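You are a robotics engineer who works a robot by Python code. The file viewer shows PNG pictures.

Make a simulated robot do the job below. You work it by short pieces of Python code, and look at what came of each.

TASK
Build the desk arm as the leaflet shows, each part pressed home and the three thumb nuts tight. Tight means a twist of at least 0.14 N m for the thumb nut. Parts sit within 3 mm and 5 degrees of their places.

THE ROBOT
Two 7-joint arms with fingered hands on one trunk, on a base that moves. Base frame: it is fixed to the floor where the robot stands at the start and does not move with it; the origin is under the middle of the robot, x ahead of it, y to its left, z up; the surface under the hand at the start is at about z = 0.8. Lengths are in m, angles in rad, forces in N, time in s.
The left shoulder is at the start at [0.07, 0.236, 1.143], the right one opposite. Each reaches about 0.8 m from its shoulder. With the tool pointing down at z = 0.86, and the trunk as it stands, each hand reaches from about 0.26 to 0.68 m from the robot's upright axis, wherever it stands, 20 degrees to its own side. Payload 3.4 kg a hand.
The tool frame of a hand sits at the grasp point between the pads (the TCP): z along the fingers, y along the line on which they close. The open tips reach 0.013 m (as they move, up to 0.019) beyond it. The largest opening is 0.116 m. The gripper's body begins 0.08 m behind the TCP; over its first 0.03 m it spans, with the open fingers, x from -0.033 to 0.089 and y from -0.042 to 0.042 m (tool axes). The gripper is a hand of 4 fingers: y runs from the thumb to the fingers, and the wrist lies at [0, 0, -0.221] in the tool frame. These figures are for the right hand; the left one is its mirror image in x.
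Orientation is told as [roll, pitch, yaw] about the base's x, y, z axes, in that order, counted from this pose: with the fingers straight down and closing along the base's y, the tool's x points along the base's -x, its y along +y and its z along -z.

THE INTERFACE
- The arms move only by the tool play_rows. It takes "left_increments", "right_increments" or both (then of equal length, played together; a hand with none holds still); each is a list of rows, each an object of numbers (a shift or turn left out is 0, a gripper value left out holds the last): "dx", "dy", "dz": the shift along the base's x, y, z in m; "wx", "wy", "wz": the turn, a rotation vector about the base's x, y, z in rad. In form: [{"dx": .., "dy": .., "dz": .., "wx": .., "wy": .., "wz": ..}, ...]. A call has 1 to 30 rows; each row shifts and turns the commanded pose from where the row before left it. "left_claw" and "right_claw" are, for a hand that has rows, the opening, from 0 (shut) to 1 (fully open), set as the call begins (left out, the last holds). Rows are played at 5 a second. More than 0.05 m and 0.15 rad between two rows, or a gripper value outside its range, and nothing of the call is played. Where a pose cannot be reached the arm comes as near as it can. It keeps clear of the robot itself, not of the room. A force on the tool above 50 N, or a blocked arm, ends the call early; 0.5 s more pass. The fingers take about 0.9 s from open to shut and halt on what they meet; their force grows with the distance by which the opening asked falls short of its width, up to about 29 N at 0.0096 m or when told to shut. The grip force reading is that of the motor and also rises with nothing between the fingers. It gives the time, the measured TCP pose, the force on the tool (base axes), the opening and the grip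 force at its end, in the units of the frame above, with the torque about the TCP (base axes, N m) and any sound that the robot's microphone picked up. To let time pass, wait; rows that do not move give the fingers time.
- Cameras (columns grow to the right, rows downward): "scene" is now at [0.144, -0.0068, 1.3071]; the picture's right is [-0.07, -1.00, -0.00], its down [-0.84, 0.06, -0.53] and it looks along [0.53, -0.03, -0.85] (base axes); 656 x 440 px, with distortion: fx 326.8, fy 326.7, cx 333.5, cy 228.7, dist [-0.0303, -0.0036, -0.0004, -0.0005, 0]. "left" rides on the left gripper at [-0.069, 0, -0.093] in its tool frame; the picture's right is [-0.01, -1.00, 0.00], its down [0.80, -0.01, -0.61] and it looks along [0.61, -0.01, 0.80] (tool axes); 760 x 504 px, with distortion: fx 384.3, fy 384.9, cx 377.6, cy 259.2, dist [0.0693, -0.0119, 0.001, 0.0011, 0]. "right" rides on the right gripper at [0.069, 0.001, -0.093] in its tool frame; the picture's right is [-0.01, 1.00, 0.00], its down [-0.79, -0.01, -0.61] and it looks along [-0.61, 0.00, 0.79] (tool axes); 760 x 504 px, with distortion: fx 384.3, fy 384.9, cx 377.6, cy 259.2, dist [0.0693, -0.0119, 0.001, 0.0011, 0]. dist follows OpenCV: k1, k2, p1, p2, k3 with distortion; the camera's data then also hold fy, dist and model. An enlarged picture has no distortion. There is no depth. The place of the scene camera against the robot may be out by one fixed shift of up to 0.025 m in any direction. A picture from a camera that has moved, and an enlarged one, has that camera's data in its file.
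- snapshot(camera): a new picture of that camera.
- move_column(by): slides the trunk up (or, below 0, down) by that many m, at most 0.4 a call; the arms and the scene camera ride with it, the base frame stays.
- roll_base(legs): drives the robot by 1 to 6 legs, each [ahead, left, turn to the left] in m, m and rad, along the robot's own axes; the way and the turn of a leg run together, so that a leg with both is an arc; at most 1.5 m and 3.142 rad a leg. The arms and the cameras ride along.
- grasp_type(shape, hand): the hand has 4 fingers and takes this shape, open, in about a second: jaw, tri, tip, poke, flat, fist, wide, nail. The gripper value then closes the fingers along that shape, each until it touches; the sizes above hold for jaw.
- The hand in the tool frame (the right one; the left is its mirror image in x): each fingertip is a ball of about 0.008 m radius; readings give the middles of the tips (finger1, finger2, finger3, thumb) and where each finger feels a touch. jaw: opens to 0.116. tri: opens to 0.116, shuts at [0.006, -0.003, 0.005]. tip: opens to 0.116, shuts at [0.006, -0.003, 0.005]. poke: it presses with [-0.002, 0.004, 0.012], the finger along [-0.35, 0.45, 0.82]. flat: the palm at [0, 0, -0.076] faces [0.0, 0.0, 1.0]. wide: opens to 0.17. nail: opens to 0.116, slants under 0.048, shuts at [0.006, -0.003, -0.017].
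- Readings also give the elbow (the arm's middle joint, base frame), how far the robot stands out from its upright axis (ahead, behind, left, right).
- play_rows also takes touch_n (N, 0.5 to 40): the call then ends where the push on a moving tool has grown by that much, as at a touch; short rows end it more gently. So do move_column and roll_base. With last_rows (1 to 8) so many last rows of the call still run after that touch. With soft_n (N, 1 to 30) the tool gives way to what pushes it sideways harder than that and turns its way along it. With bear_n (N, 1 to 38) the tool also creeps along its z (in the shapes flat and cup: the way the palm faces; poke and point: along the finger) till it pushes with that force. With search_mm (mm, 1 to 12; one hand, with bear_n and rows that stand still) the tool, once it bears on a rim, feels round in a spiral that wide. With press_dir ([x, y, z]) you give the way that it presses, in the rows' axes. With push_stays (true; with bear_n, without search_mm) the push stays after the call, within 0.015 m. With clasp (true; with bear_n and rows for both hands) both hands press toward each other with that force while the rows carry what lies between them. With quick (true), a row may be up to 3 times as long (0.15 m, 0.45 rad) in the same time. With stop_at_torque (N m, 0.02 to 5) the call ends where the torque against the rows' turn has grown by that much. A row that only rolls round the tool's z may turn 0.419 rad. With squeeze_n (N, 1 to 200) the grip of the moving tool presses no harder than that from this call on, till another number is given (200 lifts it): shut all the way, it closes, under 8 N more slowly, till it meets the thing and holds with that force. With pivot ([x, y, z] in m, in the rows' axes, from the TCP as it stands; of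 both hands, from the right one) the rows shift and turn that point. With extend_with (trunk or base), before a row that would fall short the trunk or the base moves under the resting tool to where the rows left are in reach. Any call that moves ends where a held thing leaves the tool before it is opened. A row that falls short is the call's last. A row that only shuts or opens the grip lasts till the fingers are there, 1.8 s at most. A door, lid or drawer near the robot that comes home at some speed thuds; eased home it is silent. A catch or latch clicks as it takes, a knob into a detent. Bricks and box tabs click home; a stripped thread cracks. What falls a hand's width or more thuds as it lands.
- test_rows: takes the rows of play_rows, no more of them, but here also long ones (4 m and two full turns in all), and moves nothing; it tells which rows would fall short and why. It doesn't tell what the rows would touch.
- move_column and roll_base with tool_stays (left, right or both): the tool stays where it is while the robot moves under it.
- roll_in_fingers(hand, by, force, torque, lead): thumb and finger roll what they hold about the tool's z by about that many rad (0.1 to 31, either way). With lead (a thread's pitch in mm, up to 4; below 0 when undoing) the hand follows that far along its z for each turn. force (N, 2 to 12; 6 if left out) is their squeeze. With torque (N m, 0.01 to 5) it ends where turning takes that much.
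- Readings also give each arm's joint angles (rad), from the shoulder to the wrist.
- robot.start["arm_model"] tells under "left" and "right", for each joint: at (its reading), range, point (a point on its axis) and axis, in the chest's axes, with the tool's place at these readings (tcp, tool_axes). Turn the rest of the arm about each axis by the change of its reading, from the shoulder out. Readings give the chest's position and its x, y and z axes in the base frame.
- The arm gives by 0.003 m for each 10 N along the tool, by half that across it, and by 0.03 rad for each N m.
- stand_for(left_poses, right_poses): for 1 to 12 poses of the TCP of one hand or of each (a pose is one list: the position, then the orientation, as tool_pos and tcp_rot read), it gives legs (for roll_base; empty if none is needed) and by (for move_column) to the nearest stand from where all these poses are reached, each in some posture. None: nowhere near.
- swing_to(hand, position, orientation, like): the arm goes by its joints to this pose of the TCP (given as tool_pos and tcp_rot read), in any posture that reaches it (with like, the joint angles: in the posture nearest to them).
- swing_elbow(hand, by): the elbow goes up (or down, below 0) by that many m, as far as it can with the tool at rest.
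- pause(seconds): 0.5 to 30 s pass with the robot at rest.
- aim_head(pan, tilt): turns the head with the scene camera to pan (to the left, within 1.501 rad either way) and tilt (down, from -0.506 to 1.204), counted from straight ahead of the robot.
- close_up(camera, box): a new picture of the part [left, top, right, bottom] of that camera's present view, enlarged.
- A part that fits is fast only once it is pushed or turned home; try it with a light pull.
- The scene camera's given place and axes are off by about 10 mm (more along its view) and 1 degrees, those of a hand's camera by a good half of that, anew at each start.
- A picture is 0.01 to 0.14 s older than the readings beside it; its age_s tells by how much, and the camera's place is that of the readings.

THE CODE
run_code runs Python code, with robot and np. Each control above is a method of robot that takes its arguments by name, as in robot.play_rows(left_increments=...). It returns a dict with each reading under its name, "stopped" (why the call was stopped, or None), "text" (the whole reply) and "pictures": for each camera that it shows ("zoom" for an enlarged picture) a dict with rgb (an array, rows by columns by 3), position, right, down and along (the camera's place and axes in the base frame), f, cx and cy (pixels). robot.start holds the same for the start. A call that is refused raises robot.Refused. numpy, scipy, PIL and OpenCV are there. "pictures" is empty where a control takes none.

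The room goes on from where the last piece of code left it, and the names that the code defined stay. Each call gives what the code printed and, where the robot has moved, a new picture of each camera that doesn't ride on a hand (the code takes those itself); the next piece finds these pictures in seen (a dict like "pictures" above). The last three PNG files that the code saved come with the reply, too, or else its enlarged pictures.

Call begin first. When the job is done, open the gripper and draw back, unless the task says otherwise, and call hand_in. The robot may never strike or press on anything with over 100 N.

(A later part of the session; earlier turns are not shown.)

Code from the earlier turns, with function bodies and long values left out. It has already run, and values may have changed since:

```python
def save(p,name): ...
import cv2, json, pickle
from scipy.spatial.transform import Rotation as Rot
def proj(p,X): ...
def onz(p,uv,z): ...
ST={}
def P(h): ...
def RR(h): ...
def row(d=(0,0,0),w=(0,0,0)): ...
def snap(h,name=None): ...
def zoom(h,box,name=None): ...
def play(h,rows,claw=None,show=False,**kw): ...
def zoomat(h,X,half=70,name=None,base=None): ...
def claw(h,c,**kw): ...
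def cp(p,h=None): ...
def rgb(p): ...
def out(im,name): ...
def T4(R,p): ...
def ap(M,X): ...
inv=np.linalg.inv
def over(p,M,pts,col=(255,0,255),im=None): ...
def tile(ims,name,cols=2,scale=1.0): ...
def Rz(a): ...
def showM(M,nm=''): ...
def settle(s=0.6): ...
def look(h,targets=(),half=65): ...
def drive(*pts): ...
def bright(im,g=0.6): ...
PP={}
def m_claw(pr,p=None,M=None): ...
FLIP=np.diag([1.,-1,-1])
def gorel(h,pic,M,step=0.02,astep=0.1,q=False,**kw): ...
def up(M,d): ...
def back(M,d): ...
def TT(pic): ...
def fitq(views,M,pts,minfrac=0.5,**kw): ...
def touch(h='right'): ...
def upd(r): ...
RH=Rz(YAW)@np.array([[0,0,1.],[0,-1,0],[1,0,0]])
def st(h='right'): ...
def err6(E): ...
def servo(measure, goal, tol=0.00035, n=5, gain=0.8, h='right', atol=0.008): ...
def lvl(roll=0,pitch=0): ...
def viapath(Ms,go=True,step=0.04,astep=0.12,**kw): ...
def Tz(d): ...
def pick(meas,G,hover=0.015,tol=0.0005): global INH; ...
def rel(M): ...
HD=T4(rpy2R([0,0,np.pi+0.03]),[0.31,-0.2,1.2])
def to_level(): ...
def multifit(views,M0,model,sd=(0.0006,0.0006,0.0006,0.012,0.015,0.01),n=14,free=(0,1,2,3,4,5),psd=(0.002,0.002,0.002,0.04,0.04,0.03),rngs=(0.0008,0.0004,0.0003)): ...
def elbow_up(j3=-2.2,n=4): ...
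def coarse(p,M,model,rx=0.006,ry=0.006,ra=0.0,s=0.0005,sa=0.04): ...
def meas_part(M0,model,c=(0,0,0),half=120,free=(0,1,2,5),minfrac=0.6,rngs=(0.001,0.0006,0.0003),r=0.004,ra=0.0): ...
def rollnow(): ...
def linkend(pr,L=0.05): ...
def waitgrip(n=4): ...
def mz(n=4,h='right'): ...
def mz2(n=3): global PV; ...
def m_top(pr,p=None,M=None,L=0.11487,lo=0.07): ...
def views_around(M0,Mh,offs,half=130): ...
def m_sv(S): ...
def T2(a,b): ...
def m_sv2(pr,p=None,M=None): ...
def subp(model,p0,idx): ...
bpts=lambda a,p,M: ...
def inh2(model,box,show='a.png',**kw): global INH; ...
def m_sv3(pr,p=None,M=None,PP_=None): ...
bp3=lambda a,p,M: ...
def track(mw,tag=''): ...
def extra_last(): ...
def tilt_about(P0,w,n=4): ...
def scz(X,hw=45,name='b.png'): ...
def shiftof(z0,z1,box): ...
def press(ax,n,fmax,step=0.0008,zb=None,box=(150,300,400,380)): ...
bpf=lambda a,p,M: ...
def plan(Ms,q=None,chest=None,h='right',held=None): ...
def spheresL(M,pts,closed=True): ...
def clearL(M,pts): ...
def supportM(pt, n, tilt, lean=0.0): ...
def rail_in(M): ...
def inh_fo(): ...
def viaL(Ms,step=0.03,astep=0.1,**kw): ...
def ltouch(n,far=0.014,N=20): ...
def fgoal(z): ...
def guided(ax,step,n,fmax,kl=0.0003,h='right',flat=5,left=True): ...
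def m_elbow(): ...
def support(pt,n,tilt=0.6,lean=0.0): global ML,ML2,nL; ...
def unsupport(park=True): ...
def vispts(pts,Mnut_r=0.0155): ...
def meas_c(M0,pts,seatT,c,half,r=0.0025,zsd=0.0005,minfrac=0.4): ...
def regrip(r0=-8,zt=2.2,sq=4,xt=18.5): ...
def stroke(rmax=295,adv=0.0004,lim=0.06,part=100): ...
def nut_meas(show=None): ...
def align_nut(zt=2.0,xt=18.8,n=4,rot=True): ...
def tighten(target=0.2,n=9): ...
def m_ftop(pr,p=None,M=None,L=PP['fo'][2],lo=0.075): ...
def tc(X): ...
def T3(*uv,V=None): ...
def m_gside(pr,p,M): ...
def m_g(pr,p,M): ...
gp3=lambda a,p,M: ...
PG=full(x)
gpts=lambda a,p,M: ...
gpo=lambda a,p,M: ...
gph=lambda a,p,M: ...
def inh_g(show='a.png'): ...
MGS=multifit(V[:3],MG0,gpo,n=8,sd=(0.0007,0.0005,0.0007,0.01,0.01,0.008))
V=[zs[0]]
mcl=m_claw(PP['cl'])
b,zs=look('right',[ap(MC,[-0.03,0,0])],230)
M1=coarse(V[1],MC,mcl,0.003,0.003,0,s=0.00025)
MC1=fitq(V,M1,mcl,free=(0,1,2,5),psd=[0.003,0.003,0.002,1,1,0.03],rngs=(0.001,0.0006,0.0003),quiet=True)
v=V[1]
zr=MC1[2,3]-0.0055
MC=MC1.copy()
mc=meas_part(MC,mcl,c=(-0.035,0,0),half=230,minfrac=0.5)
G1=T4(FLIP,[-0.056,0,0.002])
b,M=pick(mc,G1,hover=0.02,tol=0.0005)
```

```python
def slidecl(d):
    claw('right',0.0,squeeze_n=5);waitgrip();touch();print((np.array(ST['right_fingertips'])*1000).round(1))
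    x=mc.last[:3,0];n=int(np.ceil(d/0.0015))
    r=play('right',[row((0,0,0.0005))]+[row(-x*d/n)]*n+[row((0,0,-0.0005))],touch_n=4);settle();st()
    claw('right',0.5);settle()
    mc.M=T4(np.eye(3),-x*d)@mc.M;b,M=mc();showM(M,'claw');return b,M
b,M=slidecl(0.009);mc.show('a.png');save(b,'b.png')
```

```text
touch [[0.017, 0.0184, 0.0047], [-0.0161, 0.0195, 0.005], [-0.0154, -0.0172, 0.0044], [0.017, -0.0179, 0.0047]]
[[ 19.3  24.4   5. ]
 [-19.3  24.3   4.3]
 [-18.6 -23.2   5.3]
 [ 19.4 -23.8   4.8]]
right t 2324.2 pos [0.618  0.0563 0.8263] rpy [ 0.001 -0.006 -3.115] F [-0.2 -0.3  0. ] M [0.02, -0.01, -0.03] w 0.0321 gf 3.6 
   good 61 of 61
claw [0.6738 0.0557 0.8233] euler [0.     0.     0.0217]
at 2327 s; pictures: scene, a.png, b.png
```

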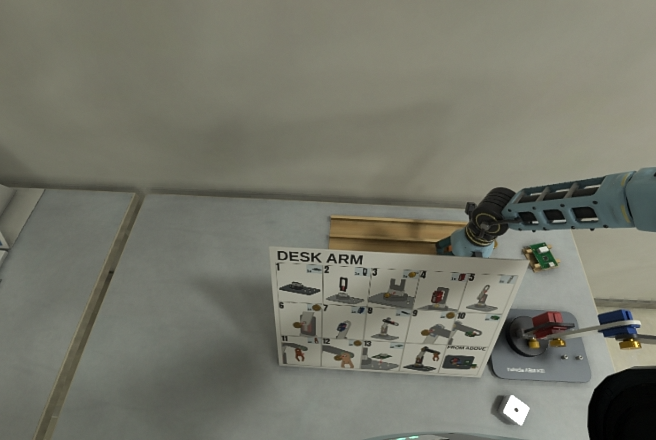

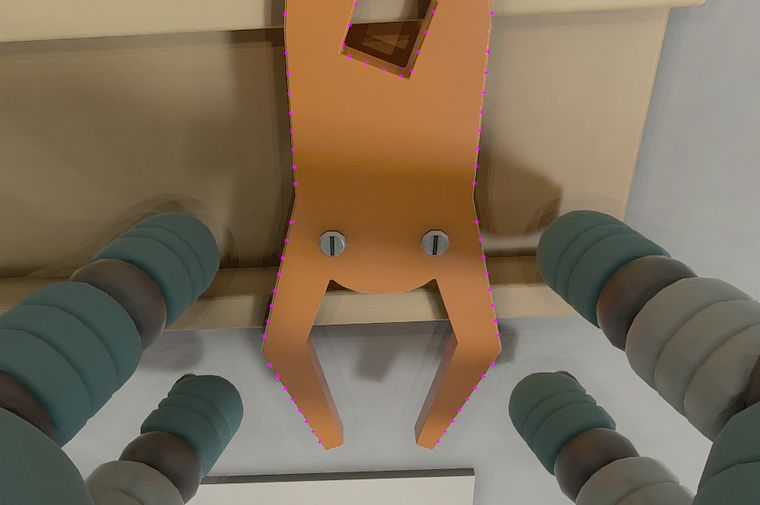

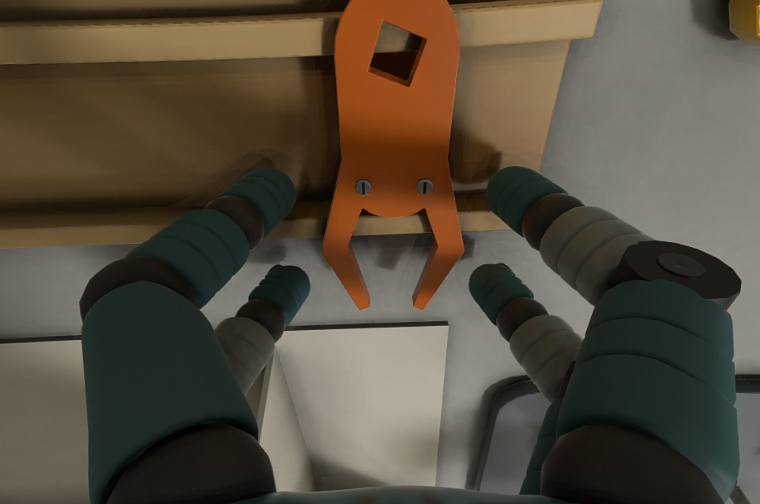

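```python
x=mc.last[:3,0]
play('right',[row(x*0.002)]*5,touch_n=3)
b,M=slidecl(0.0075)
play('right',[row(x*0.002)]*4,touch_n=3);claw('right',0.53)
G2=T4(FLIP,[-0.038,0,0.002]);INH=inv(G2)
b,M=servo(mc,np.eye(4),tol=0.0004,n=4,atol=0.012);mc.show('a.png');save(b,'b.png');st()
```

```text
touch [[0.0169, 0.0174, 0.0047], [-0.016, 0.0224, 0.0049], [-0.0158, -0.0205, 0.0055], [0.0173, -0.0151, 0.0048]]
[[ 19.6  22.2   4.8]
 [-19.2  27.2   4.7]
 [-19.1 -27.2   4.9]
 [ 18.6 -20.9   5.1]]
right t 2332.6 pos [0.6198 0.0552 0.8271] rpy [ 0.001 -0.006 -3.115] F [-0.2  0.1  0.6] M [0.0, 0.01, 0.0] w 0.03 gf 5.3 
   good 65 of 68
claw [0.667  0.0539 0.8239] euler [0.     0.     0.0025]
   good 62 of 70
   err mm/deg [-1.63  1.57 -0.05 -0.09  0.38  1.33] F [-0.1  0.2  0.4]
   good 62 of 70
   err mm/deg [-0.26  1.32 -0.25 -0.03 -0.03  0.35] F [-0.5 -0.9  0.1]
   good 66 of 70
   err mm/deg [-0.44 -0.48 -0.27 -0.02  0.07 -0.1 ] F [-0.1  0.2  0.9]
   good 67 of 70
   err mm/deg [-0.45 -0.47 -0.32 -0.02  0.07 -0.09] F [-1.1  0.  -0.1]
   good 65 of 70
   err mm/deg [ 0.28 -0.19  0.3  -0.08  0.01 -0.15] F [-0.3  0.2  0.1]
right t 2342.4 pos [0.6315 0.0547 0.8247] rpy [ 0.     0.    -3.139] F [-0.3  0.2  0.1] M [0.02, 0.0, 0.0] w 0.0616 gf 0.1
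at 2342 s; pictures: scene, a.png, b.png
```

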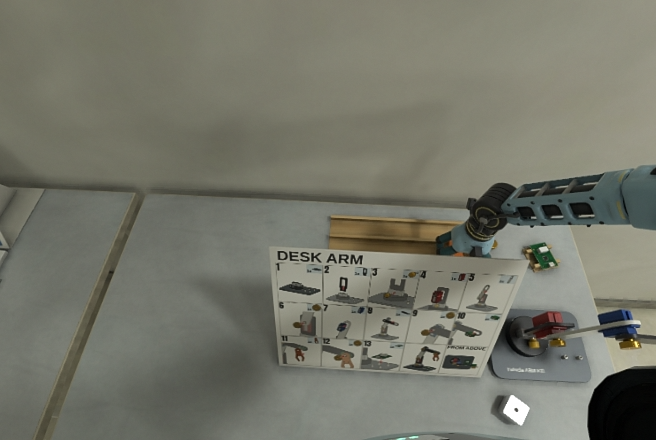

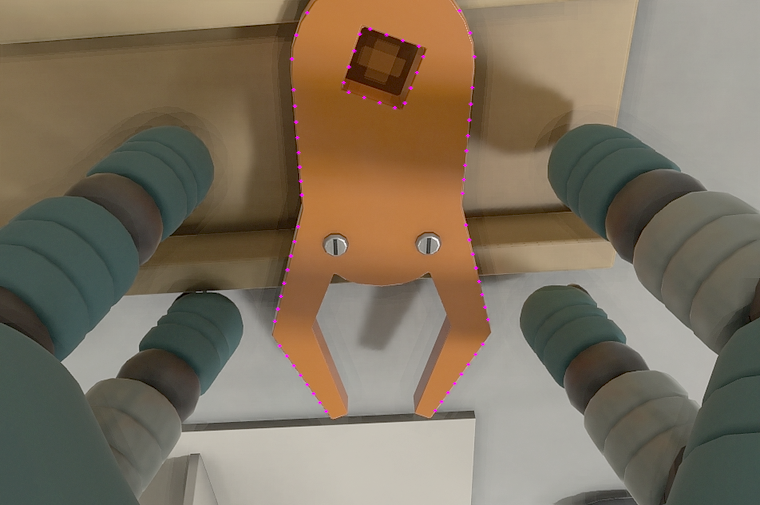

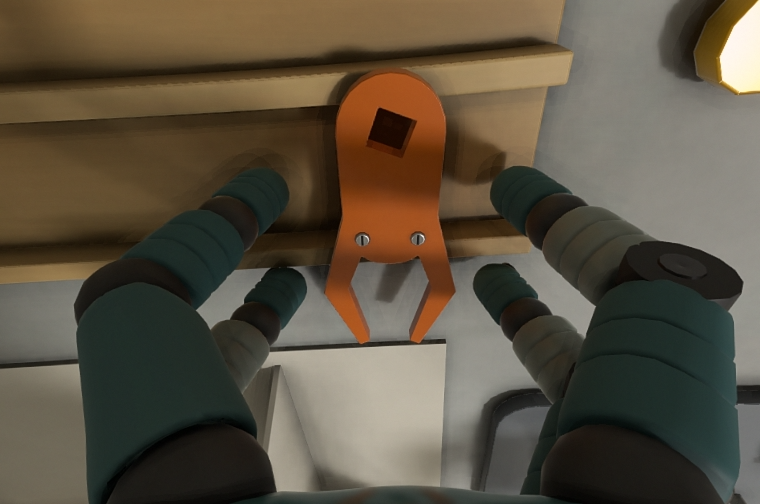

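```python
showM(mc.last,'last')
b,zs=look('right',[ap(mc.last,[-0.028,0,0])],250)
Mt=multifit(zs,mc.last,mcl,n=8,sd=(0.0005,0.0003,0.001,0.01,0.03,0.005),psd=(0.003,0.002,0.003,0.04,0.08,0.03));showM(Mt,'free')
showM(inv(TT(b))@Mt@T4(FLIP,[0,0,0]),'in tool')
out(bright(over(zs[0],Mt,mcl)),'a.png')
zoom('right',[310,50,470,156],'b.png')
```

```text
last [0.6684 0.0537 0.8225] euler [0.     0.     0.0052]
   score 62.7 [ 0.24  0.04  0.84  0.22 -0.59  0.04]
   score 62.7 [ 0.25  0.04  0.86  0.25 -0.61  0.05]
   score 62.7 [ 0.25  0.04  0.85  0.24 -0.59  0.04]
free [0.6686 0.0537 0.8233] euler [ 0.0039 -0.0103  0.0059]
in tool [ 0.0381 -0.0003  0.0017] euler [ 0.005   0.0106 -0.0032]
at 2343 s; pictures: scene, a.png, b.png
```

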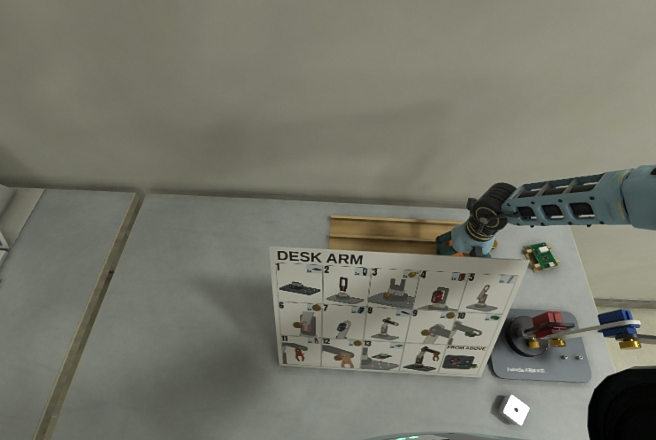

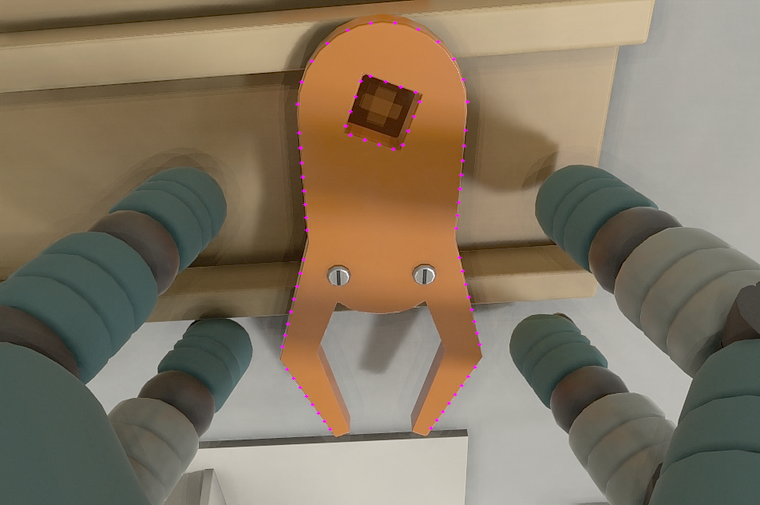

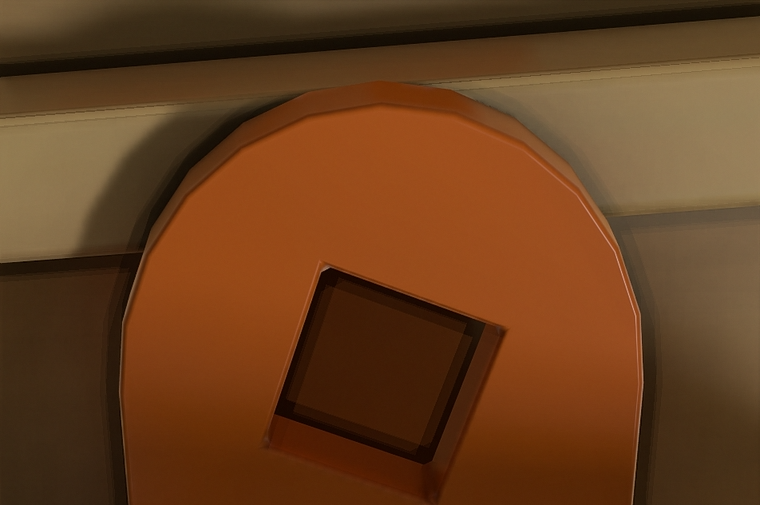

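```python
INH=inv(TT(b))@Mt
claw('right',0.0,squeeze_n=6);waitgrip();settle();touch();print((np.array(ST['right_fingertips'])*1000).round(1))
CB=[180,55,600,350]
def inh_c(show='a.png'): return inh2(mcl,CB,show,sd=(0.0004,0.0003,0.0005,0.01,0.01,0.005),psd=(0.002,0.002,0.002,0.05,0.05,0.03),rngs=(0.0008,0.0004,0.0003))
inh_c()
claw('right',0.0,squeeze_n=20);settle();settle();touch();print((np.array(ST['right_fingertips'])*1000).round(1));st()
p=inh_c()
```

```text
touch [[0.019, 0.0159, 0.0041], [-0.0204, 0.0234, 0.0044], [-0.0197, -0.0252, 0.0047], [0.0189, -0.0155, 0.0042]]
[[ 18.5  21.2   4.4]
 [-19.1  30.8   3.2]
 [-19.7 -30.2   4. ]
 [ 18.6 -20.6   3.6]]
   score 55.8 [-0.5  -1.04  0.8   0.33 -0.34 -0.82]
   score 54.7 [-0.4  -1.07  1.08  0.19 -0.51 -0.88]
   score 51.8 [-0.53 -0.94  0.61 -0.35 -0.21 -0.86]
   in tool [37.57  0.74  0.88  0.62  0.95  0.64] t 2345.9
   touch [[0.0189, 0.0148, 0.0045], [-0.0198, 0.0244, 0.0042], [-0.0205, -0.0238, 0.0053], [0.0185, -0.014, 0.0044]]
[[ 18.8  20.3   4.3]
 [-19.   29.6   4.6]
 [-19.  -28.1   4.1]
 [ 18.8 -20.    3.9]]
right t 2347.9 pos [0.6315 0.0548 0.8247] rpy [ 0.     0.    -3.141] F [ 0.  -0.2 -0.5] M [-0.02, -0.01, -0.01] w 0.0317 gf 14.1 
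   score 58.7 [-0.54 -0.21 -0.11  1.13  0.19  0.09]
   score 58.7 [-0.58 -0.22 -0.23  1.11  0.27  0.09]
   score 58.6 [-0.54 -0.2  -0.13  1.15  0.2   0.1 ]
   in tool [37.03  0.94  1.    1.75  0.76  0.54] t 2347.9
at 2348 s; pictures: scene, a.png
```

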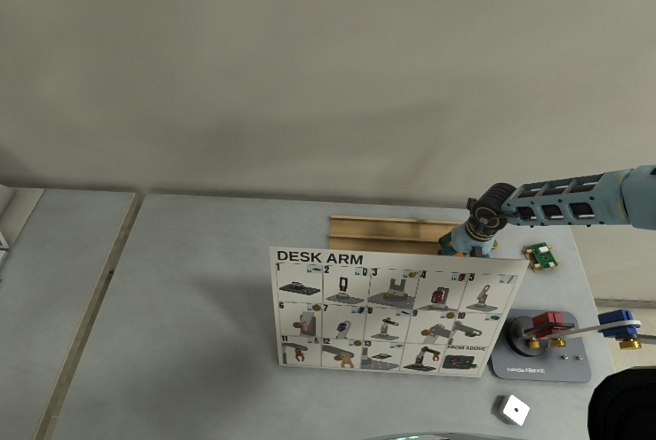

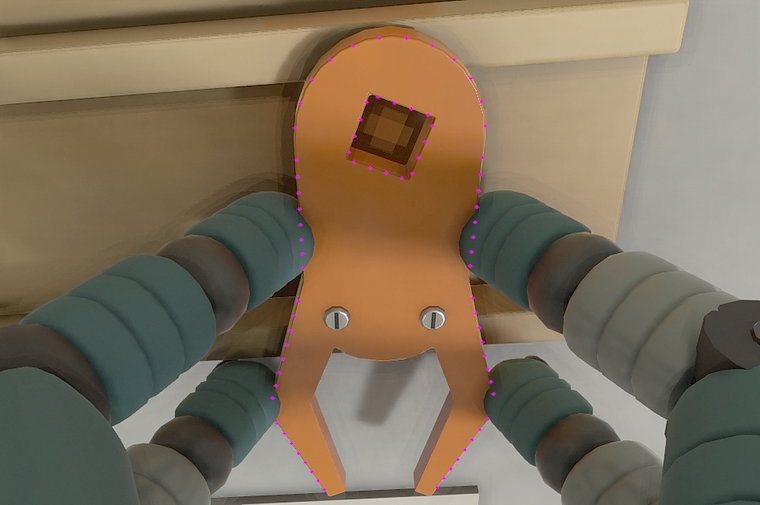

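```python
play('right',[row((0,0,0.002))]*5);settle();inh_c();touch()
upd(robot.pause(seconds=5));inh_c();touch();st()
upd(robot.pause(seconds=8));inh_c();touch();st()
```

```text
score 58.5 [-0.03  0.01 -0.15 -0.88  0.08 -0.13]
   score 58.5 [-0.04  0.01 -0.18 -0.83  0.1  -0.12]
   score 58.4 [-0.04  0.01 -0.16 -0.94  0.08 -0.14]
   in tool [37.    0.93  1.15  0.87  0.68  0.67] t 2349.9
   touch [[0.0192, 0.015, 0.0046], [-0.02, 0.0246, 0.0036], [-0.02, -0.0234, 0.0038], [0.0193, -0.014, 0.0046]]
   score 58.1 [-0.01 -0.   -0.03 -0.    0.03  0.  ]
   score 57.9 [ 0.01 -0.    0.02 -0.08 -0.01 -0.01]
   score 57.9 [-0.02 -0.01 -0.06  0.02  0.04  0.  ]
   in tool [36.99  0.93  1.18  0.87  0.65  0.67] t 2354.9
   touch [[0.0187, 0.0146, 0.0044], [-0.0199, 0.024, 0.0038], [-0.0205, -0.0234, 0.0041], [0.0189, -0.0144, 0.0038]]
right t 2354.9 pos [0.6313 0.0546 0.835 ] rpy [ 0.002  0.    -3.141] F [0.3 0.3 0.3] M [0.02, -0.01, 0.0] w 0.0317 gf 13.8 
   score 57.7 [ 0.04  0.31  0.04 -0.17  0.03  0.23]
   score 57.5 [ 0.01  0.31 -0.02  0.14  0.07  0.28]
   score 57.5 [ 0.01  0.3  -0.02  0.07  0.07  0.27]
   in tool [37.03  0.61  1.13  0.71  0.63  0.44] t 2362.9
   touch [[0.0189, 0.0152, 0.0039], [-0.02, 0.0238, 0.0044], [-0.0205, -0.0245, 0.0046], [0.0182, -0.0145, 0.004]]
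right t 2362.9 pos [0.6313 0.0546 0.835 ] rpy [ 0.002  0.    -3.141] F [-0.6  0.1 -0.5] M [0.0, 0.0, -0.01] w 0.0312 gf 14.3
at 2363 s; pictures: scene, a.png
```

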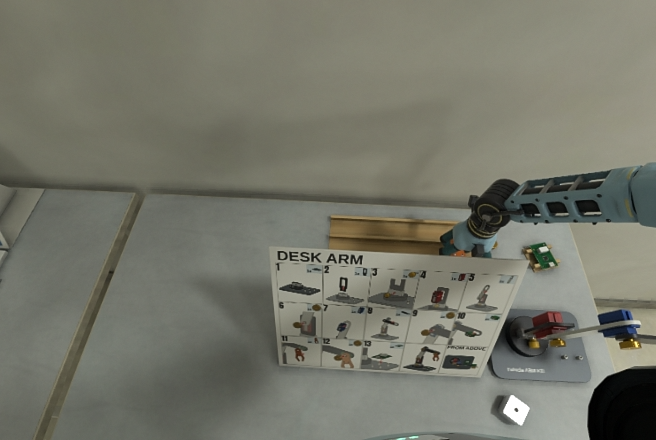

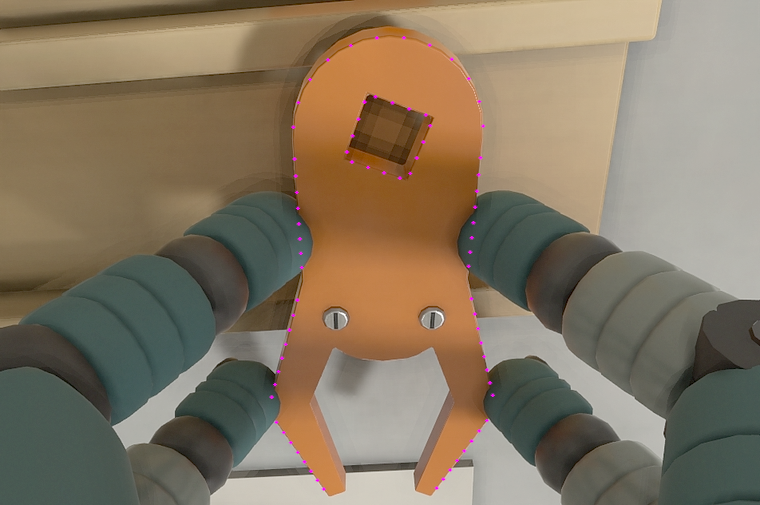

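```python
Mh=T4(RR('right'),P('right'))
viapath([up(Mh,0.1)],step=0.02);viapath([up(Mh,0.37)],step=0.03);viapath([rel(HD)],step=0.03,astep=0.1);inh_c()
drive((-0.07,0.2,0.3),(-0.08,0.06,0.05),(-0.075,-0.13,-0.2));inh_c();touch()
```

```text
right t 2364.4 pos [0.6319 0.0547 0.9357] rpy [ 0.001  0.004 -3.139] F [0.  0.  0.2] M [0.0, 0.01, -0.01] w 0.0311 gf 14.1 
   q [ 1.37   1.25  -2.042  1.735 -1.778  0.93  -0.641] clear {'leaf': 0.073, 'wall': 0.065}
right t 2366.8 pos [0.6282 0.0524 1.2051] rpy [-0.001  0.    -3.142] F [-0.3 -0.7 -0.5] M [0.0, 0.03, 0.01] w 0.0312 gf 14.4 
   q [ 1.751  1.51  -1.597  2.023 -1.494  1.698 -0.691] clear {'wall': 0.068}
right t 2368.3 pos [0.5771 0.1344 1.2391] rpy [ 0.    -0.002 -2.829] F [0.7 0.1 0.2] M [0.01, 0.02, -0.02] w 0.0309 gf 14.4 
   q [ 1.777  1.342 -1.504  2.187 -1.377  1.761 -0.658] clear {}
   score 62.5 [-0.73  0.64 -0.13 -0.56  0.32  0.49]
   score 62.4 [-0.73  0.64 -0.14 -0.54  0.32  0.49]
   score 62.3 [-0.73  0.64 -0.12 -0.54  0.31  0.49]
   in tool [36.3  -0.03  1.27  0.14  0.31 -0.05] t 2368.3
base [-0.0708 -0.1329 -0.207 ] None 
   score 58.7 [ 0.03 -0.31 -0.1  -0.06  0.   -0.3 ]
   score 57.9 [ 0.05 -0.31 -0.07  0.01 -0.01 -0.3 ]
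   score 57.4 [ 0.03 -0.31 -0.12 -0.17  0.01 -0.32]
   in tool [36.33  0.28  1.37  0.09  0.31  0.26] t 2372.3
   touch [[0.0183, 0.015, 0.0037], [-0.0201, 0.0232, 0.0036], [-0.0201, -0.0229, 0.0044], [0.0194, -0.0152, 0.0039]]
at 2372 s; pictures: scene, a.png
```

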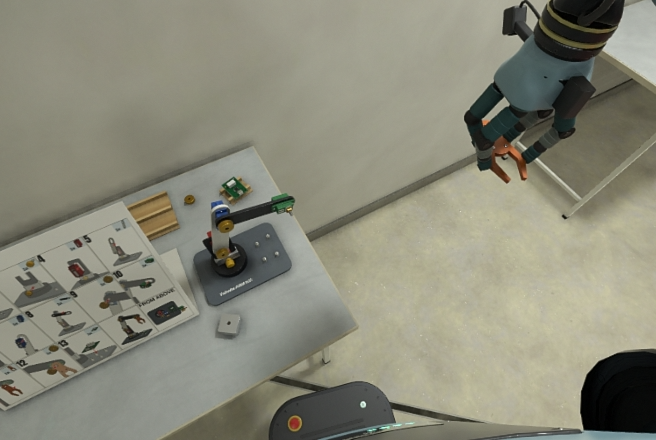

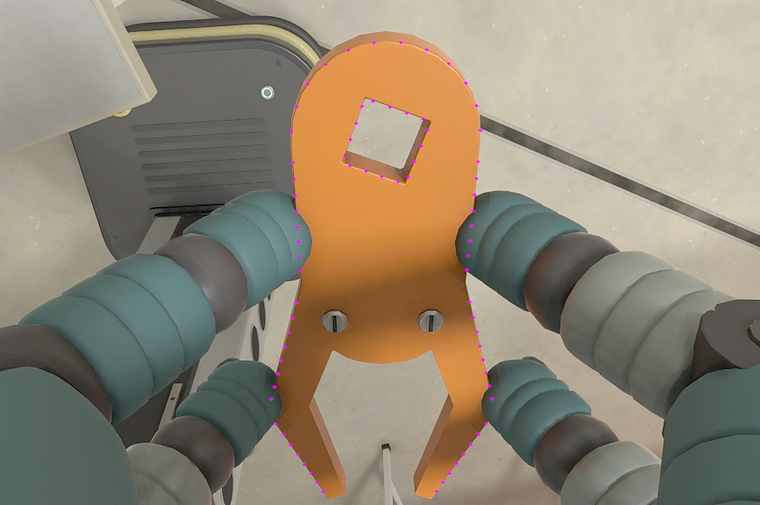

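```python
to_level();inh_c();touch()
SQA=PP['cl'][2]*10
CSEAT=T4(Rz(np.pi/2-SQA),[PG[10],0,0.006])
SC=MGS@CSEAT;showM(SC,'claw seat');print(SC[:3,0])
Mh=SC@inv(INH);print(Rot.from_matrix(RH.T@Mh[:3,:3]).as_rotvec())
plan([T4(lvl(),[0.33,-0.45,1.06]),back(Mh,0.09),back(Mh,0.04),Mh])
```

```text
right t 2373.2 pos [ 0.2349 -0.4989  1.2369] rpy [-0.004 -0.002  2.885] F [ 0.8 -0.1 -0.9] M [0.0, 0.03, -0.02] w 0.031 gf 13.9 
   q [ 1.772  1.356 -1.503  2.176 -1.381  1.756 -0.682] clear {}
right t 2374.8 pos [ 0.2411 -0.5449  1.1767] rpy [-0.002  0.403  2.93 ] F [ 0.6 -0.2 -0.4] M [-0.04, 0.02, 0.0] w 0.031 gf 13.9 
   q [ 1.621  1.745 -1.6    2.438 -1.826  1.283 -0.84 ] clear {}
    [ 1.515  1.672 -1.728  2.32  -1.662  0.71  -1.187]
    [ 1.398  1.59  -1.848  2.201 -1.522  0.124 -1.506]
    [ 1.25   1.492 -1.944  2.073 -1.333 -0.469 -1.864]
    [ 1.171  1.367 -2.131  1.93  -1.15  -1.094 -2.171]
right t 2382.5 pos [ 0.35   -0.5998  1.0971] rel.level [-0.2828 -0.0034 -0.0017] F [ 0.1  0.3 -0.1] M [0.0, 0.02, 0.03] w 0.0309 gf 14.1 
   score 56.2 [-1.55  0.24  0.11  0.19 -0.29  0.18]
   score 56.2 [-1.54  0.24  0.1   0.1  -0.28  0.16]
   score 50.8 [-1.44  0.16 -0.31  0.33  0.2   0.05]
   in tool [34.79  0.03  1.27  0.27  0.6   0.08] t 2382.5
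   touch [[0.0182, 0.0145, 0.0037], [-0.0199, 0.0236, 0.0039], [-0.0204, -0.0231, 0.004], [0.0181, -0.0149, 0.0038]]
claw seat [ 0.405  -0.2451  1.0109] euler [-1.8717 -1.4422  1.9087]
[-0.0425  0.121   0.9917]
[-0.0528  0.025  -0.1247]
   [ 0.33 -0.45  1.06] q [ 1.04  1.14 -2.19  1.97 -1.3  -1.2  -2.26] elbow [ 0.   -0.63  1.29] mg 0.38 {}
   [ 0.315 -0.252  0.974] q [ 0.5   0.47 -1.86  1.57 -1.28 -1.41 -2.7 ] elbow [ 0.04 -0.5   1.15] mg 0.30 {}
   [ 0.365 -0.251  0.975] q [ 0.56  0.41 -1.81  1.47 -1.22 -1.32 -2.67] elbow [ 0.06 -0.49  1.15] mg 0.33 {'fa': 0.048}
   [ 0.405 -0.249  0.976] q [ 0.61  0.35 -1.77  1.36 -1.19 -1.24 -2.64] elbow [ 0.08 -0.48  1.15] mg 0.36 {'up': 0.076, 'bl': 0.064, 'fa': 0.008}
at 2383 s; pictures: scene, a.png
```

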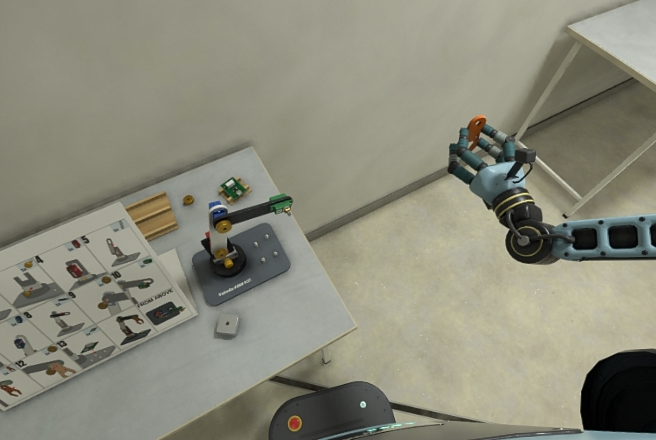

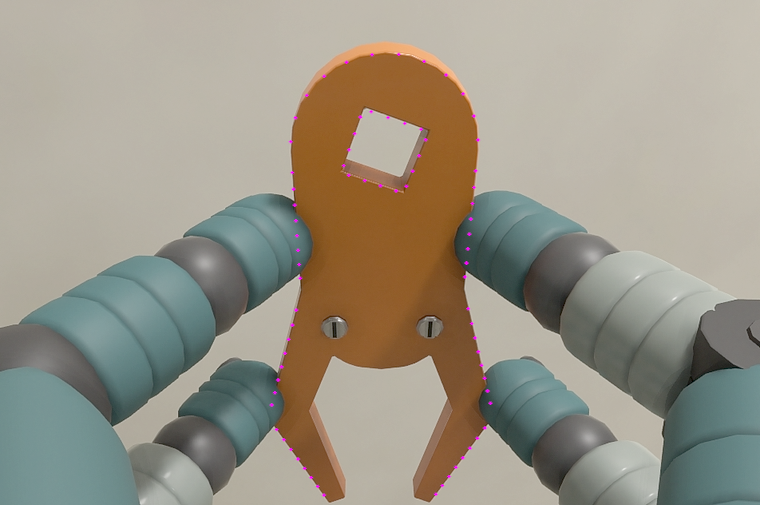

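```python
claw('right',0.0,squeeze_n=12);inh_c();touch()
Mh=SC@inv(INH);Mlow=Mh@T4(np.eye(3),[-0.024,0,-0.035])
viapath([T4(lvl(),[0.33,-0.45,1.04]),back(Mlow,0.05),Mlow],step=0.03);inh_c();touch()
b,zs=look('right',[MGS[:3,3]],120)
out(bright(over(zs[0],MGS,gpo(0,zs[0],MGS))),'b.png')
```

```text
score 57.5 [ 0.21  0.1  -0.06 -0.14 -0.1  -0.14]
   score 57.4 [ 0.21  0.09 -0.05 -0.13 -0.1  -0.14]
   score 57.4 [ 0.21  0.09 -0.06 -0.13 -0.09 -0.14]
   in tool [35.   -0.07  1.32  0.13  0.7   0.22] t 2383.3
   touch [[0.0185, 0.0149, 0.0045], [-0.0195, 0.0236, 0.0035], [-0.02, -0.0232, 0.0032], [0.0191, -0.0148, 0.004]]
right t 2387.3 pos [ 0.369  -0.2532  0.9506] rel.level [-0.0487  0.0229 -0.1257] F [ 0.5  0.6 -0.3] M [0.0, 0.01, 0.01] w 0.0307 gf 8.5 
   q [ 0.648  0.326 -1.974  1.33  -1.122 -1.398 -2.553] clear {'fa': 0.048}
   score 56.4 [-0.68 -0.18 -0.43  0.19  0.28 -0.05]
   score 56.3 [-0.68 -0.18 -0.44  0.17  0.29 -0.05]
   score 56.3 [-0.67 -0.17 -0.42  0.18  0.28 -0.05]
   in tool [34.33  0.1   1.76  0.32  0.42  0.26] t 2387.3
   touch [[0.0185, 0.0152, 0.0046], [-0.0203, 0.0226, 0.003], [-0.0199, -0.0232, 0.0043], [0.0194, -0.015, 0.0043]]
at 2388 s; pictures: scene, a.png, b.png
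```

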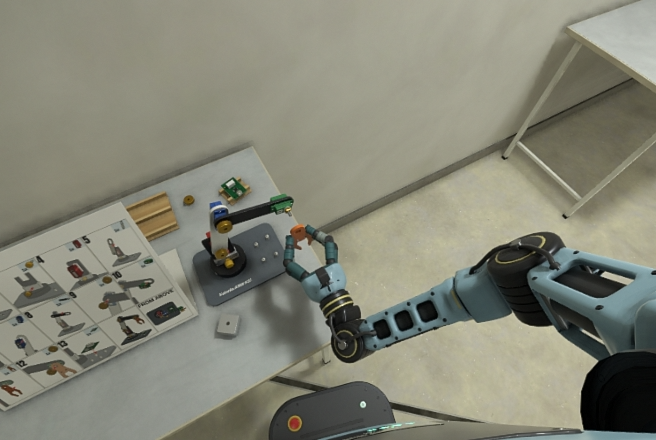

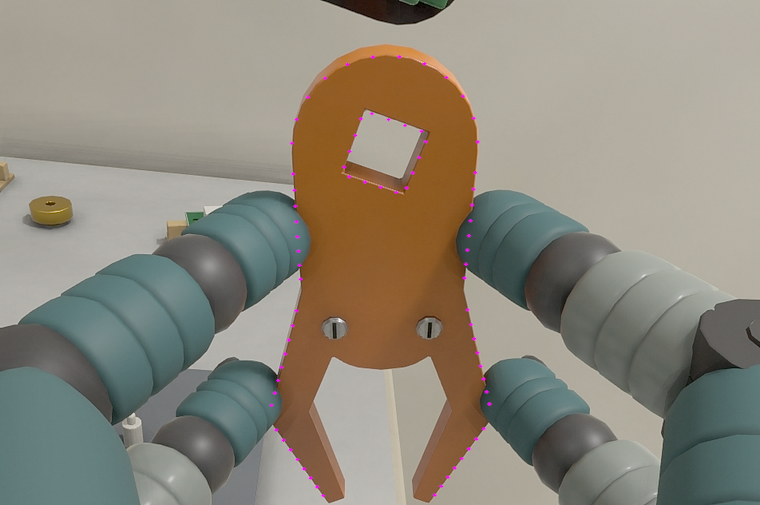

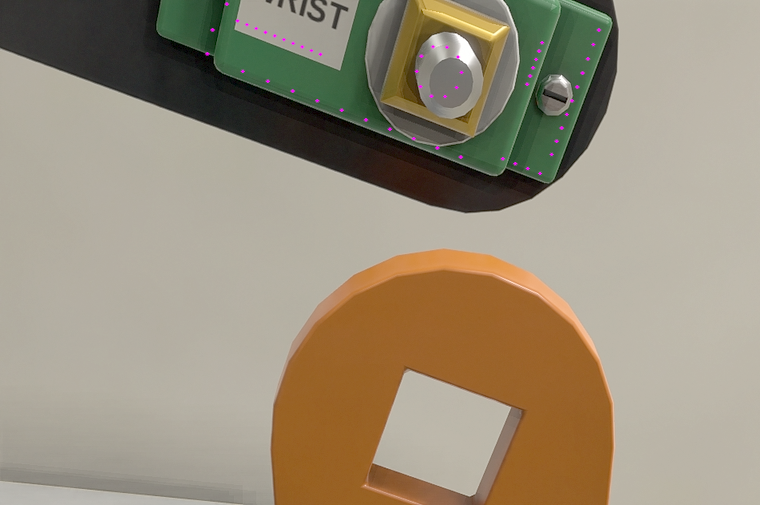

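```python
play('right',[row(RR('right')[:,0]*0.004-RR('right')[:,2]*0.002)]*3)
ptg=ap(MGS,[0.003,0,-0.0322]);ng=MGS[:3,2]
Mx=supportM(ptg,ng,0.2);plan([up(back(Mx,0.1),0.08),back(Mx,0.06),Mx],h='left')
b,zs=look('right',[MGS[:3,3]],120)
M1=coarse(zs[0],MGS,gpo,0.003,0.003,0,s=0.00025);print(err6(inv(MGS)@M1))
out(bright(over(zs[0],M1,gpo(0,zs[0],M1))),'b.png')
```

```text
[ 0.469 -0.219  1.196] q [ 1.72  0.33 -1.68  1.28 -1.34  1.37 -0.39] elbow [0.32 0.09 1.41] mg 0.64 {}
   [ 0.47  -0.227  1.077] q [ 1.52  0.28 -1.77  1.22 -1.46  1.17 -0.41] elbow [0.32 0.08 1.36] mg 0.68 {'up': 0.042, 'bl': 0.049, 'fa': 0.034}
   [ 0.47  -0.239  1.018] q [ 1.41  0.18 -1.81  1.07 -1.49  1.08 -0.46] elbow [0.31 0.05 1.33] mg 0.59 {'up': 0.025, 'bl': 0.031, 'fa': 0.008}
[ 1.   -0.25  0.   -0.   -0.   -0.  ]
at 2390 s; pictures: scene, b.png
```

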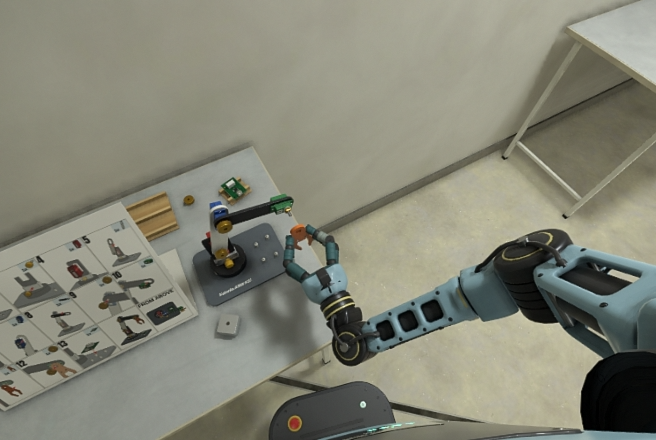

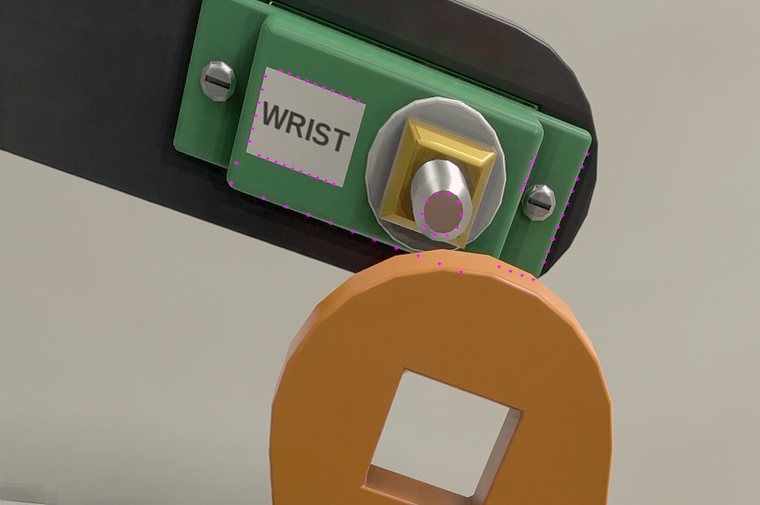

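```python
MGS=M1.copy();ptg=ap(MGS,[0.003,0,-0.0322])
support(ptg,MGS[:3,2],0.2);st('left')
inh_c();touch()
s=snap('scene');zoomat('scene',ptg,45,'c.png',s);snap('left','b.png')
```

```text
left t 2393.7 pos [ 0.4837 -0.2311  1.0776] rpy [-0.199  0.006  0.046] F [-0.2  0.6 -0.8] M [0.01, 0.01, 0.02] w 0.0 gf 9.8 
   qL [ 1.539  0.241 -1.801  1.133 -1.405  1.161 -0.459] {'up': 0.049, 'bl': 0.053, 'fa': 0.046}
left t 2395.3 pos [ 0.4872 -0.2358  1.0165] rpy [-0.203 -0.003  0.036] F [-0.4 -0.3  0.6] M [-0.04, 0.0, 0.01] w 0.0 gf 10.2 
   qL [ 1.419  0.166 -1.829  0.99  -1.44   1.073 -0.531] {'up': 0.026, 'bl': 0.026, 'fa': 0.025}
   left at 2.2 f 1.0 11
left t 2415.4 pos [ 0.4678 -0.2374  1.016 ] rpy [-0.203 -0.003  0.036] F [ 1.6 -0.7 -0.6] M [-0.01, 0.03, 0.02] w 0.0 gf 9.2 
   score 54.6 [-0.13 -0.04  0.19 -0.13 -0.2  -0.05]
   score 54.5 [-0.13 -0.04  0.19 -0.12 -0.19 -0.05]
   score 54.5 [-0.13 -0.04  0.19 -0.12 -0.2  -0.05]
   in tool [34.19  0.14  1.56  0.19  0.62  0.31] t 2415.4
   touch [[0.0196, 0.0151, 0.0056], [-0.0204, 0.0227, 0.0038], [-0.0202, -0.023, 0.0052], [0.0194, -0.0151, 0.0036]]
at 2415 s; pictures: scene, a.png, c.png, b.png
```

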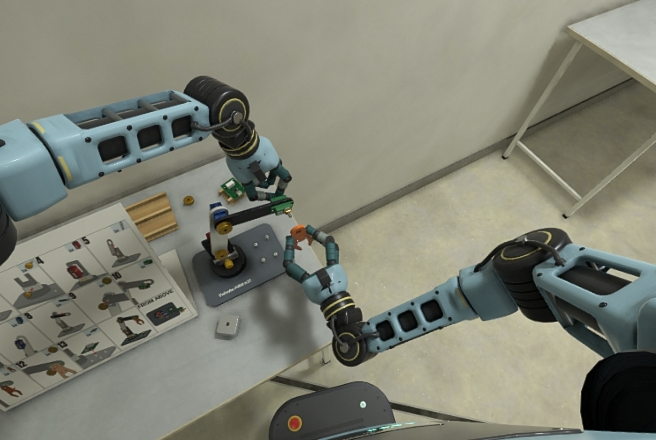

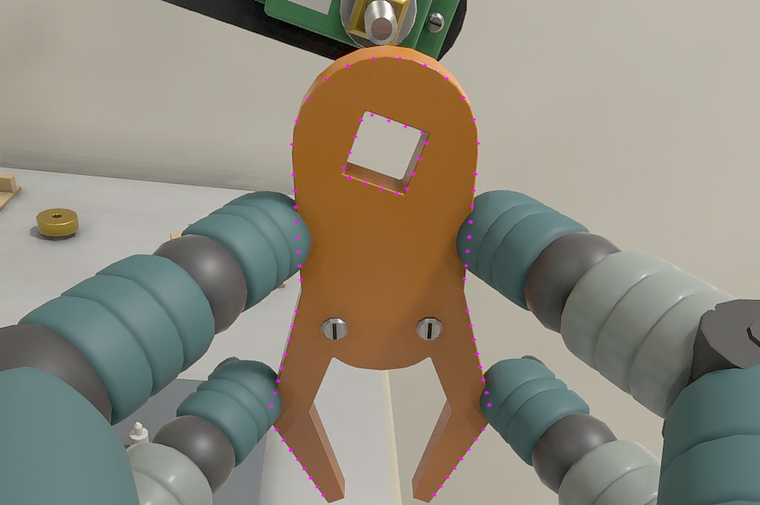

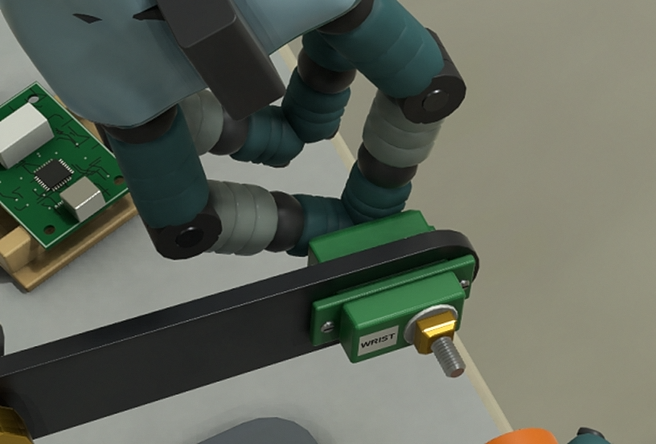

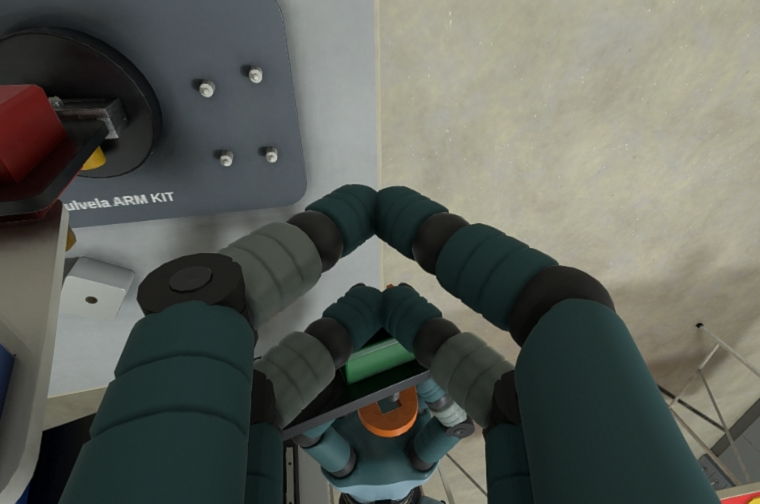

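```python
def gvis(a,p,M):
    q=gpo(0,p,M);u=np.atleast_2d(proj(p,ap(M,q[:,:3])));im=rgb(p).astype(int);H,W=im.shape[:2]
    o=((im[...,0]>im[...,1]*1.3)&(im[...,1]>im[...,2]*1.2)&(im[...,0]>90)).astype('uint8');o=cv2.dilate(cv2.morphologyEx(o,cv2.MORPH_OPEN,np.ones((15,15),'uint8')),np.ones((13,13),'uint8'))
    ok=o[np.clip(u[:,1],0,H-1).astype(int),np.clip(u[:,0],0,W-1).astype(int)]==0
    return q[ok]
b,zs=look('right',[MGS[:3,3]],120)
pts=gvis(0,zs[0],MGS)
M1=coarse(zs[0],MGS,pts,0.003,0.003,0,s=0.00025)
M2=multifit(zs,M1,pts,n=8,sd=(0.0003,0.0003,0.0005,0.01,0.01,0.006),psd=(0.002,0.002,0.001,0.02,0.02,0.02));print(err6(inv(MGS)@M2))
out(bright(over(zs[0],M2,pts)),'b.png')
SC=M2@CSEAT;print('claw vs seat',err6(inv(SC)@TT(b)@INH));showM(M2)
```

```text
score 59.2 [-0.26  0.48  2.15 -0.38 -0.18  0.52]
   score 59.1 [-0.26  0.48  2.15 -0.37 -0.18  0.52]
   score 59.1 [-0.26  0.48  2.15 -0.39 -0.18  0.51]
[ 0.99 -0.52  2.15 -0.38 -0.18  0.52]
claw vs seat [-12.32   0.12  40.35   0.12  -0.28  -0.75]
 [ 0.4087 -0.241   1.0111] euler [ 1.6024  0.2115 -1.5265]
at 2416 s; pictures: scene, b.png
```

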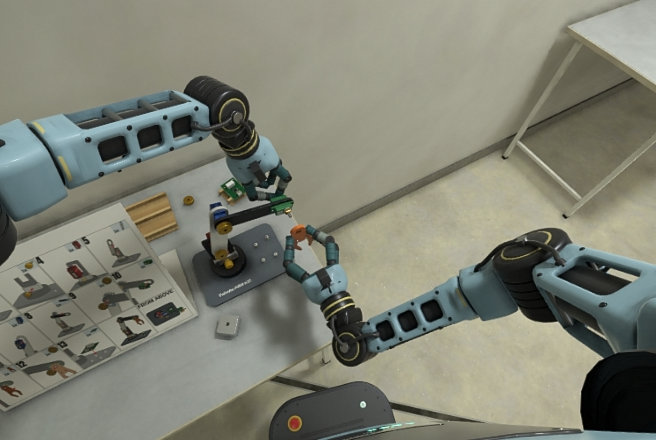

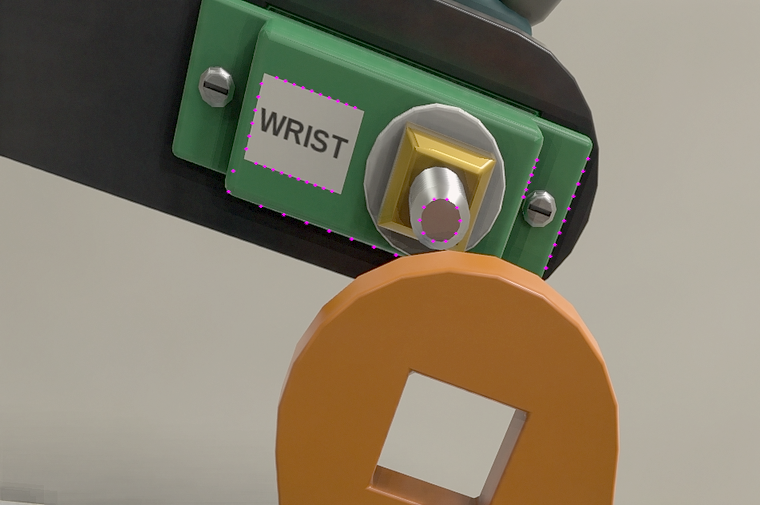

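```python
MGS=M2.copy()
gorel('right',b,SC@Tz(0.030)@inv(INH),step=0.005,touch_n=3,q=True)
b=cp(snap('right'));gorel('right',b,SC@Tz(0.021)@inv(INH),step=0.003,touch_n=2,q=True)
settle();inh_c(None)
b,zs=look('right',[MGS[:3,3]],110);z=zs[0]
print('claw vs seat',err6(inv(SC)@TT(b)@INH))
im=over(z,MGS,gpo(0,z,MGS));im=over(z,TT(b)@INH,mcl,(0,255,0),im);out(bright(im),'a.png')
s=snap('scene');zoomat('scene',MGS[:3,3],35,'c.png',s)
```

```text
score 54.5 [-0.02 -0.03  0.06 -0.11 -0.06 -0.05]
   score 54.5 [-0.02 -0.04  0.07 -0.11 -0.07 -0.05]
   score 54.5 [-0.02 -0.03  0.06 -0.13 -0.07 -0.05]
   in tool [34.17  0.17  1.51  0.08  0.68  0.36] t 2419.3
claw vs seat [-0.4  -0.81 20.51 -0.01 -0.31 -0.26]
at 2420 s; pictures: scene, a.png, c.png
```

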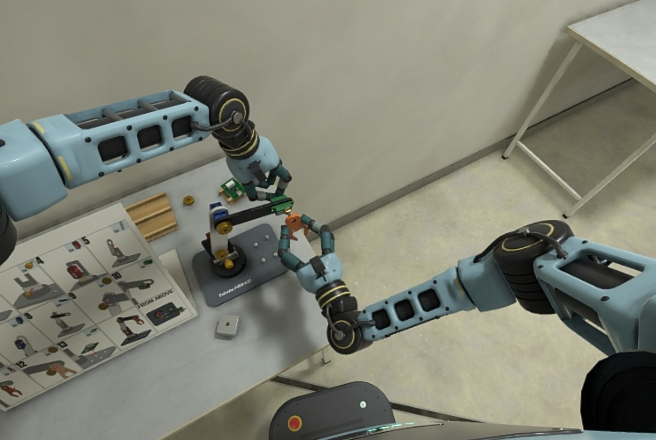

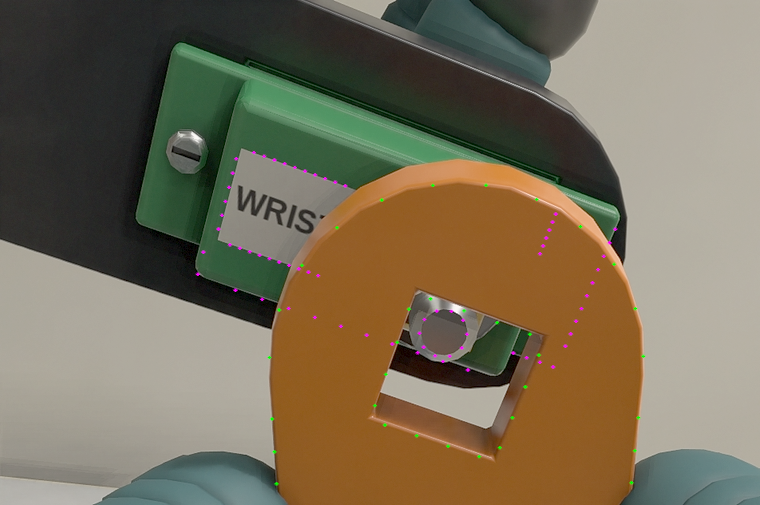

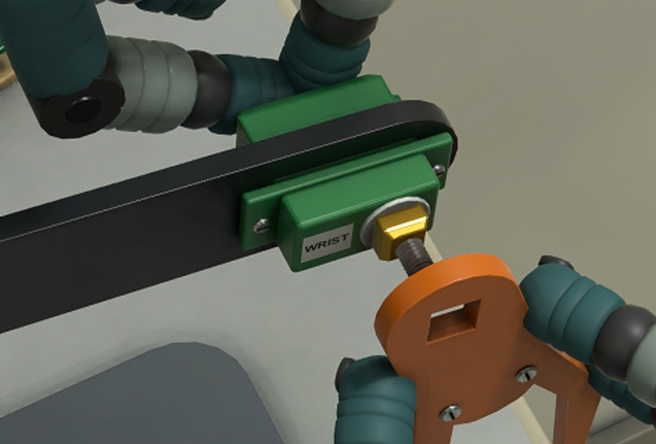

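```python
gorel('right',b,SC@Tz(0.018)@inv(INH),step=0.0015,touch_n=2,q=True);settle()
b=cp(snap('right'));print(err6(inv(SC)@TT(b)@INH))
gorel('right',b,SC@Tz(0.009)@inv(INH),step=0.0015,touch_n=2,q=True);settle();st()
inh_c(None)
b,zs=look('right',[ap(MGS,[0,0,0.005])],100);z=zs[0]
pts=gvis(0,z,MGS);print(len(pts))
print('claw vs seat',err6(inv(SC)@TT(b)@INH))
im=over(z,MGS,pts);im=over(z,TT(b)@INH,mcl,(0,255,0),im);out(bright(im),'a.png')
s=snap('scene');zoomat('scene',MGS[:3,3],35,'c.png',s)
```

```text
[ 1.68  0.27 18.55  0.04 -0.    0.16]
right t 2424.2 pos [ 0.3935 -0.251   0.9749] rel.level [-0.0487  0.016  -0.1439] F [-0.4 -0.4 -0.6] M [-0.02, -0.03, -0.01] w 0.0307 gf 8.3 
   score 53.2 [-0.01 -0.02  0.1   0.02 -0.1  -0.02]
   score 53.2 [-0.02 -0.02  0.09 -0.   -0.09 -0.02]
   score 52.4 [-0.05 -0.04 -0.06  0.03  0.   -0.03]
   in tool [34.16  0.2   1.4   0.09  0.78  0.38] t 2424.2
38
claw vs seat [-0.59  0.31  9.02  0.09 -0.12  0.24]
at 2425 s; pictures: scene, a.png, c.png
```

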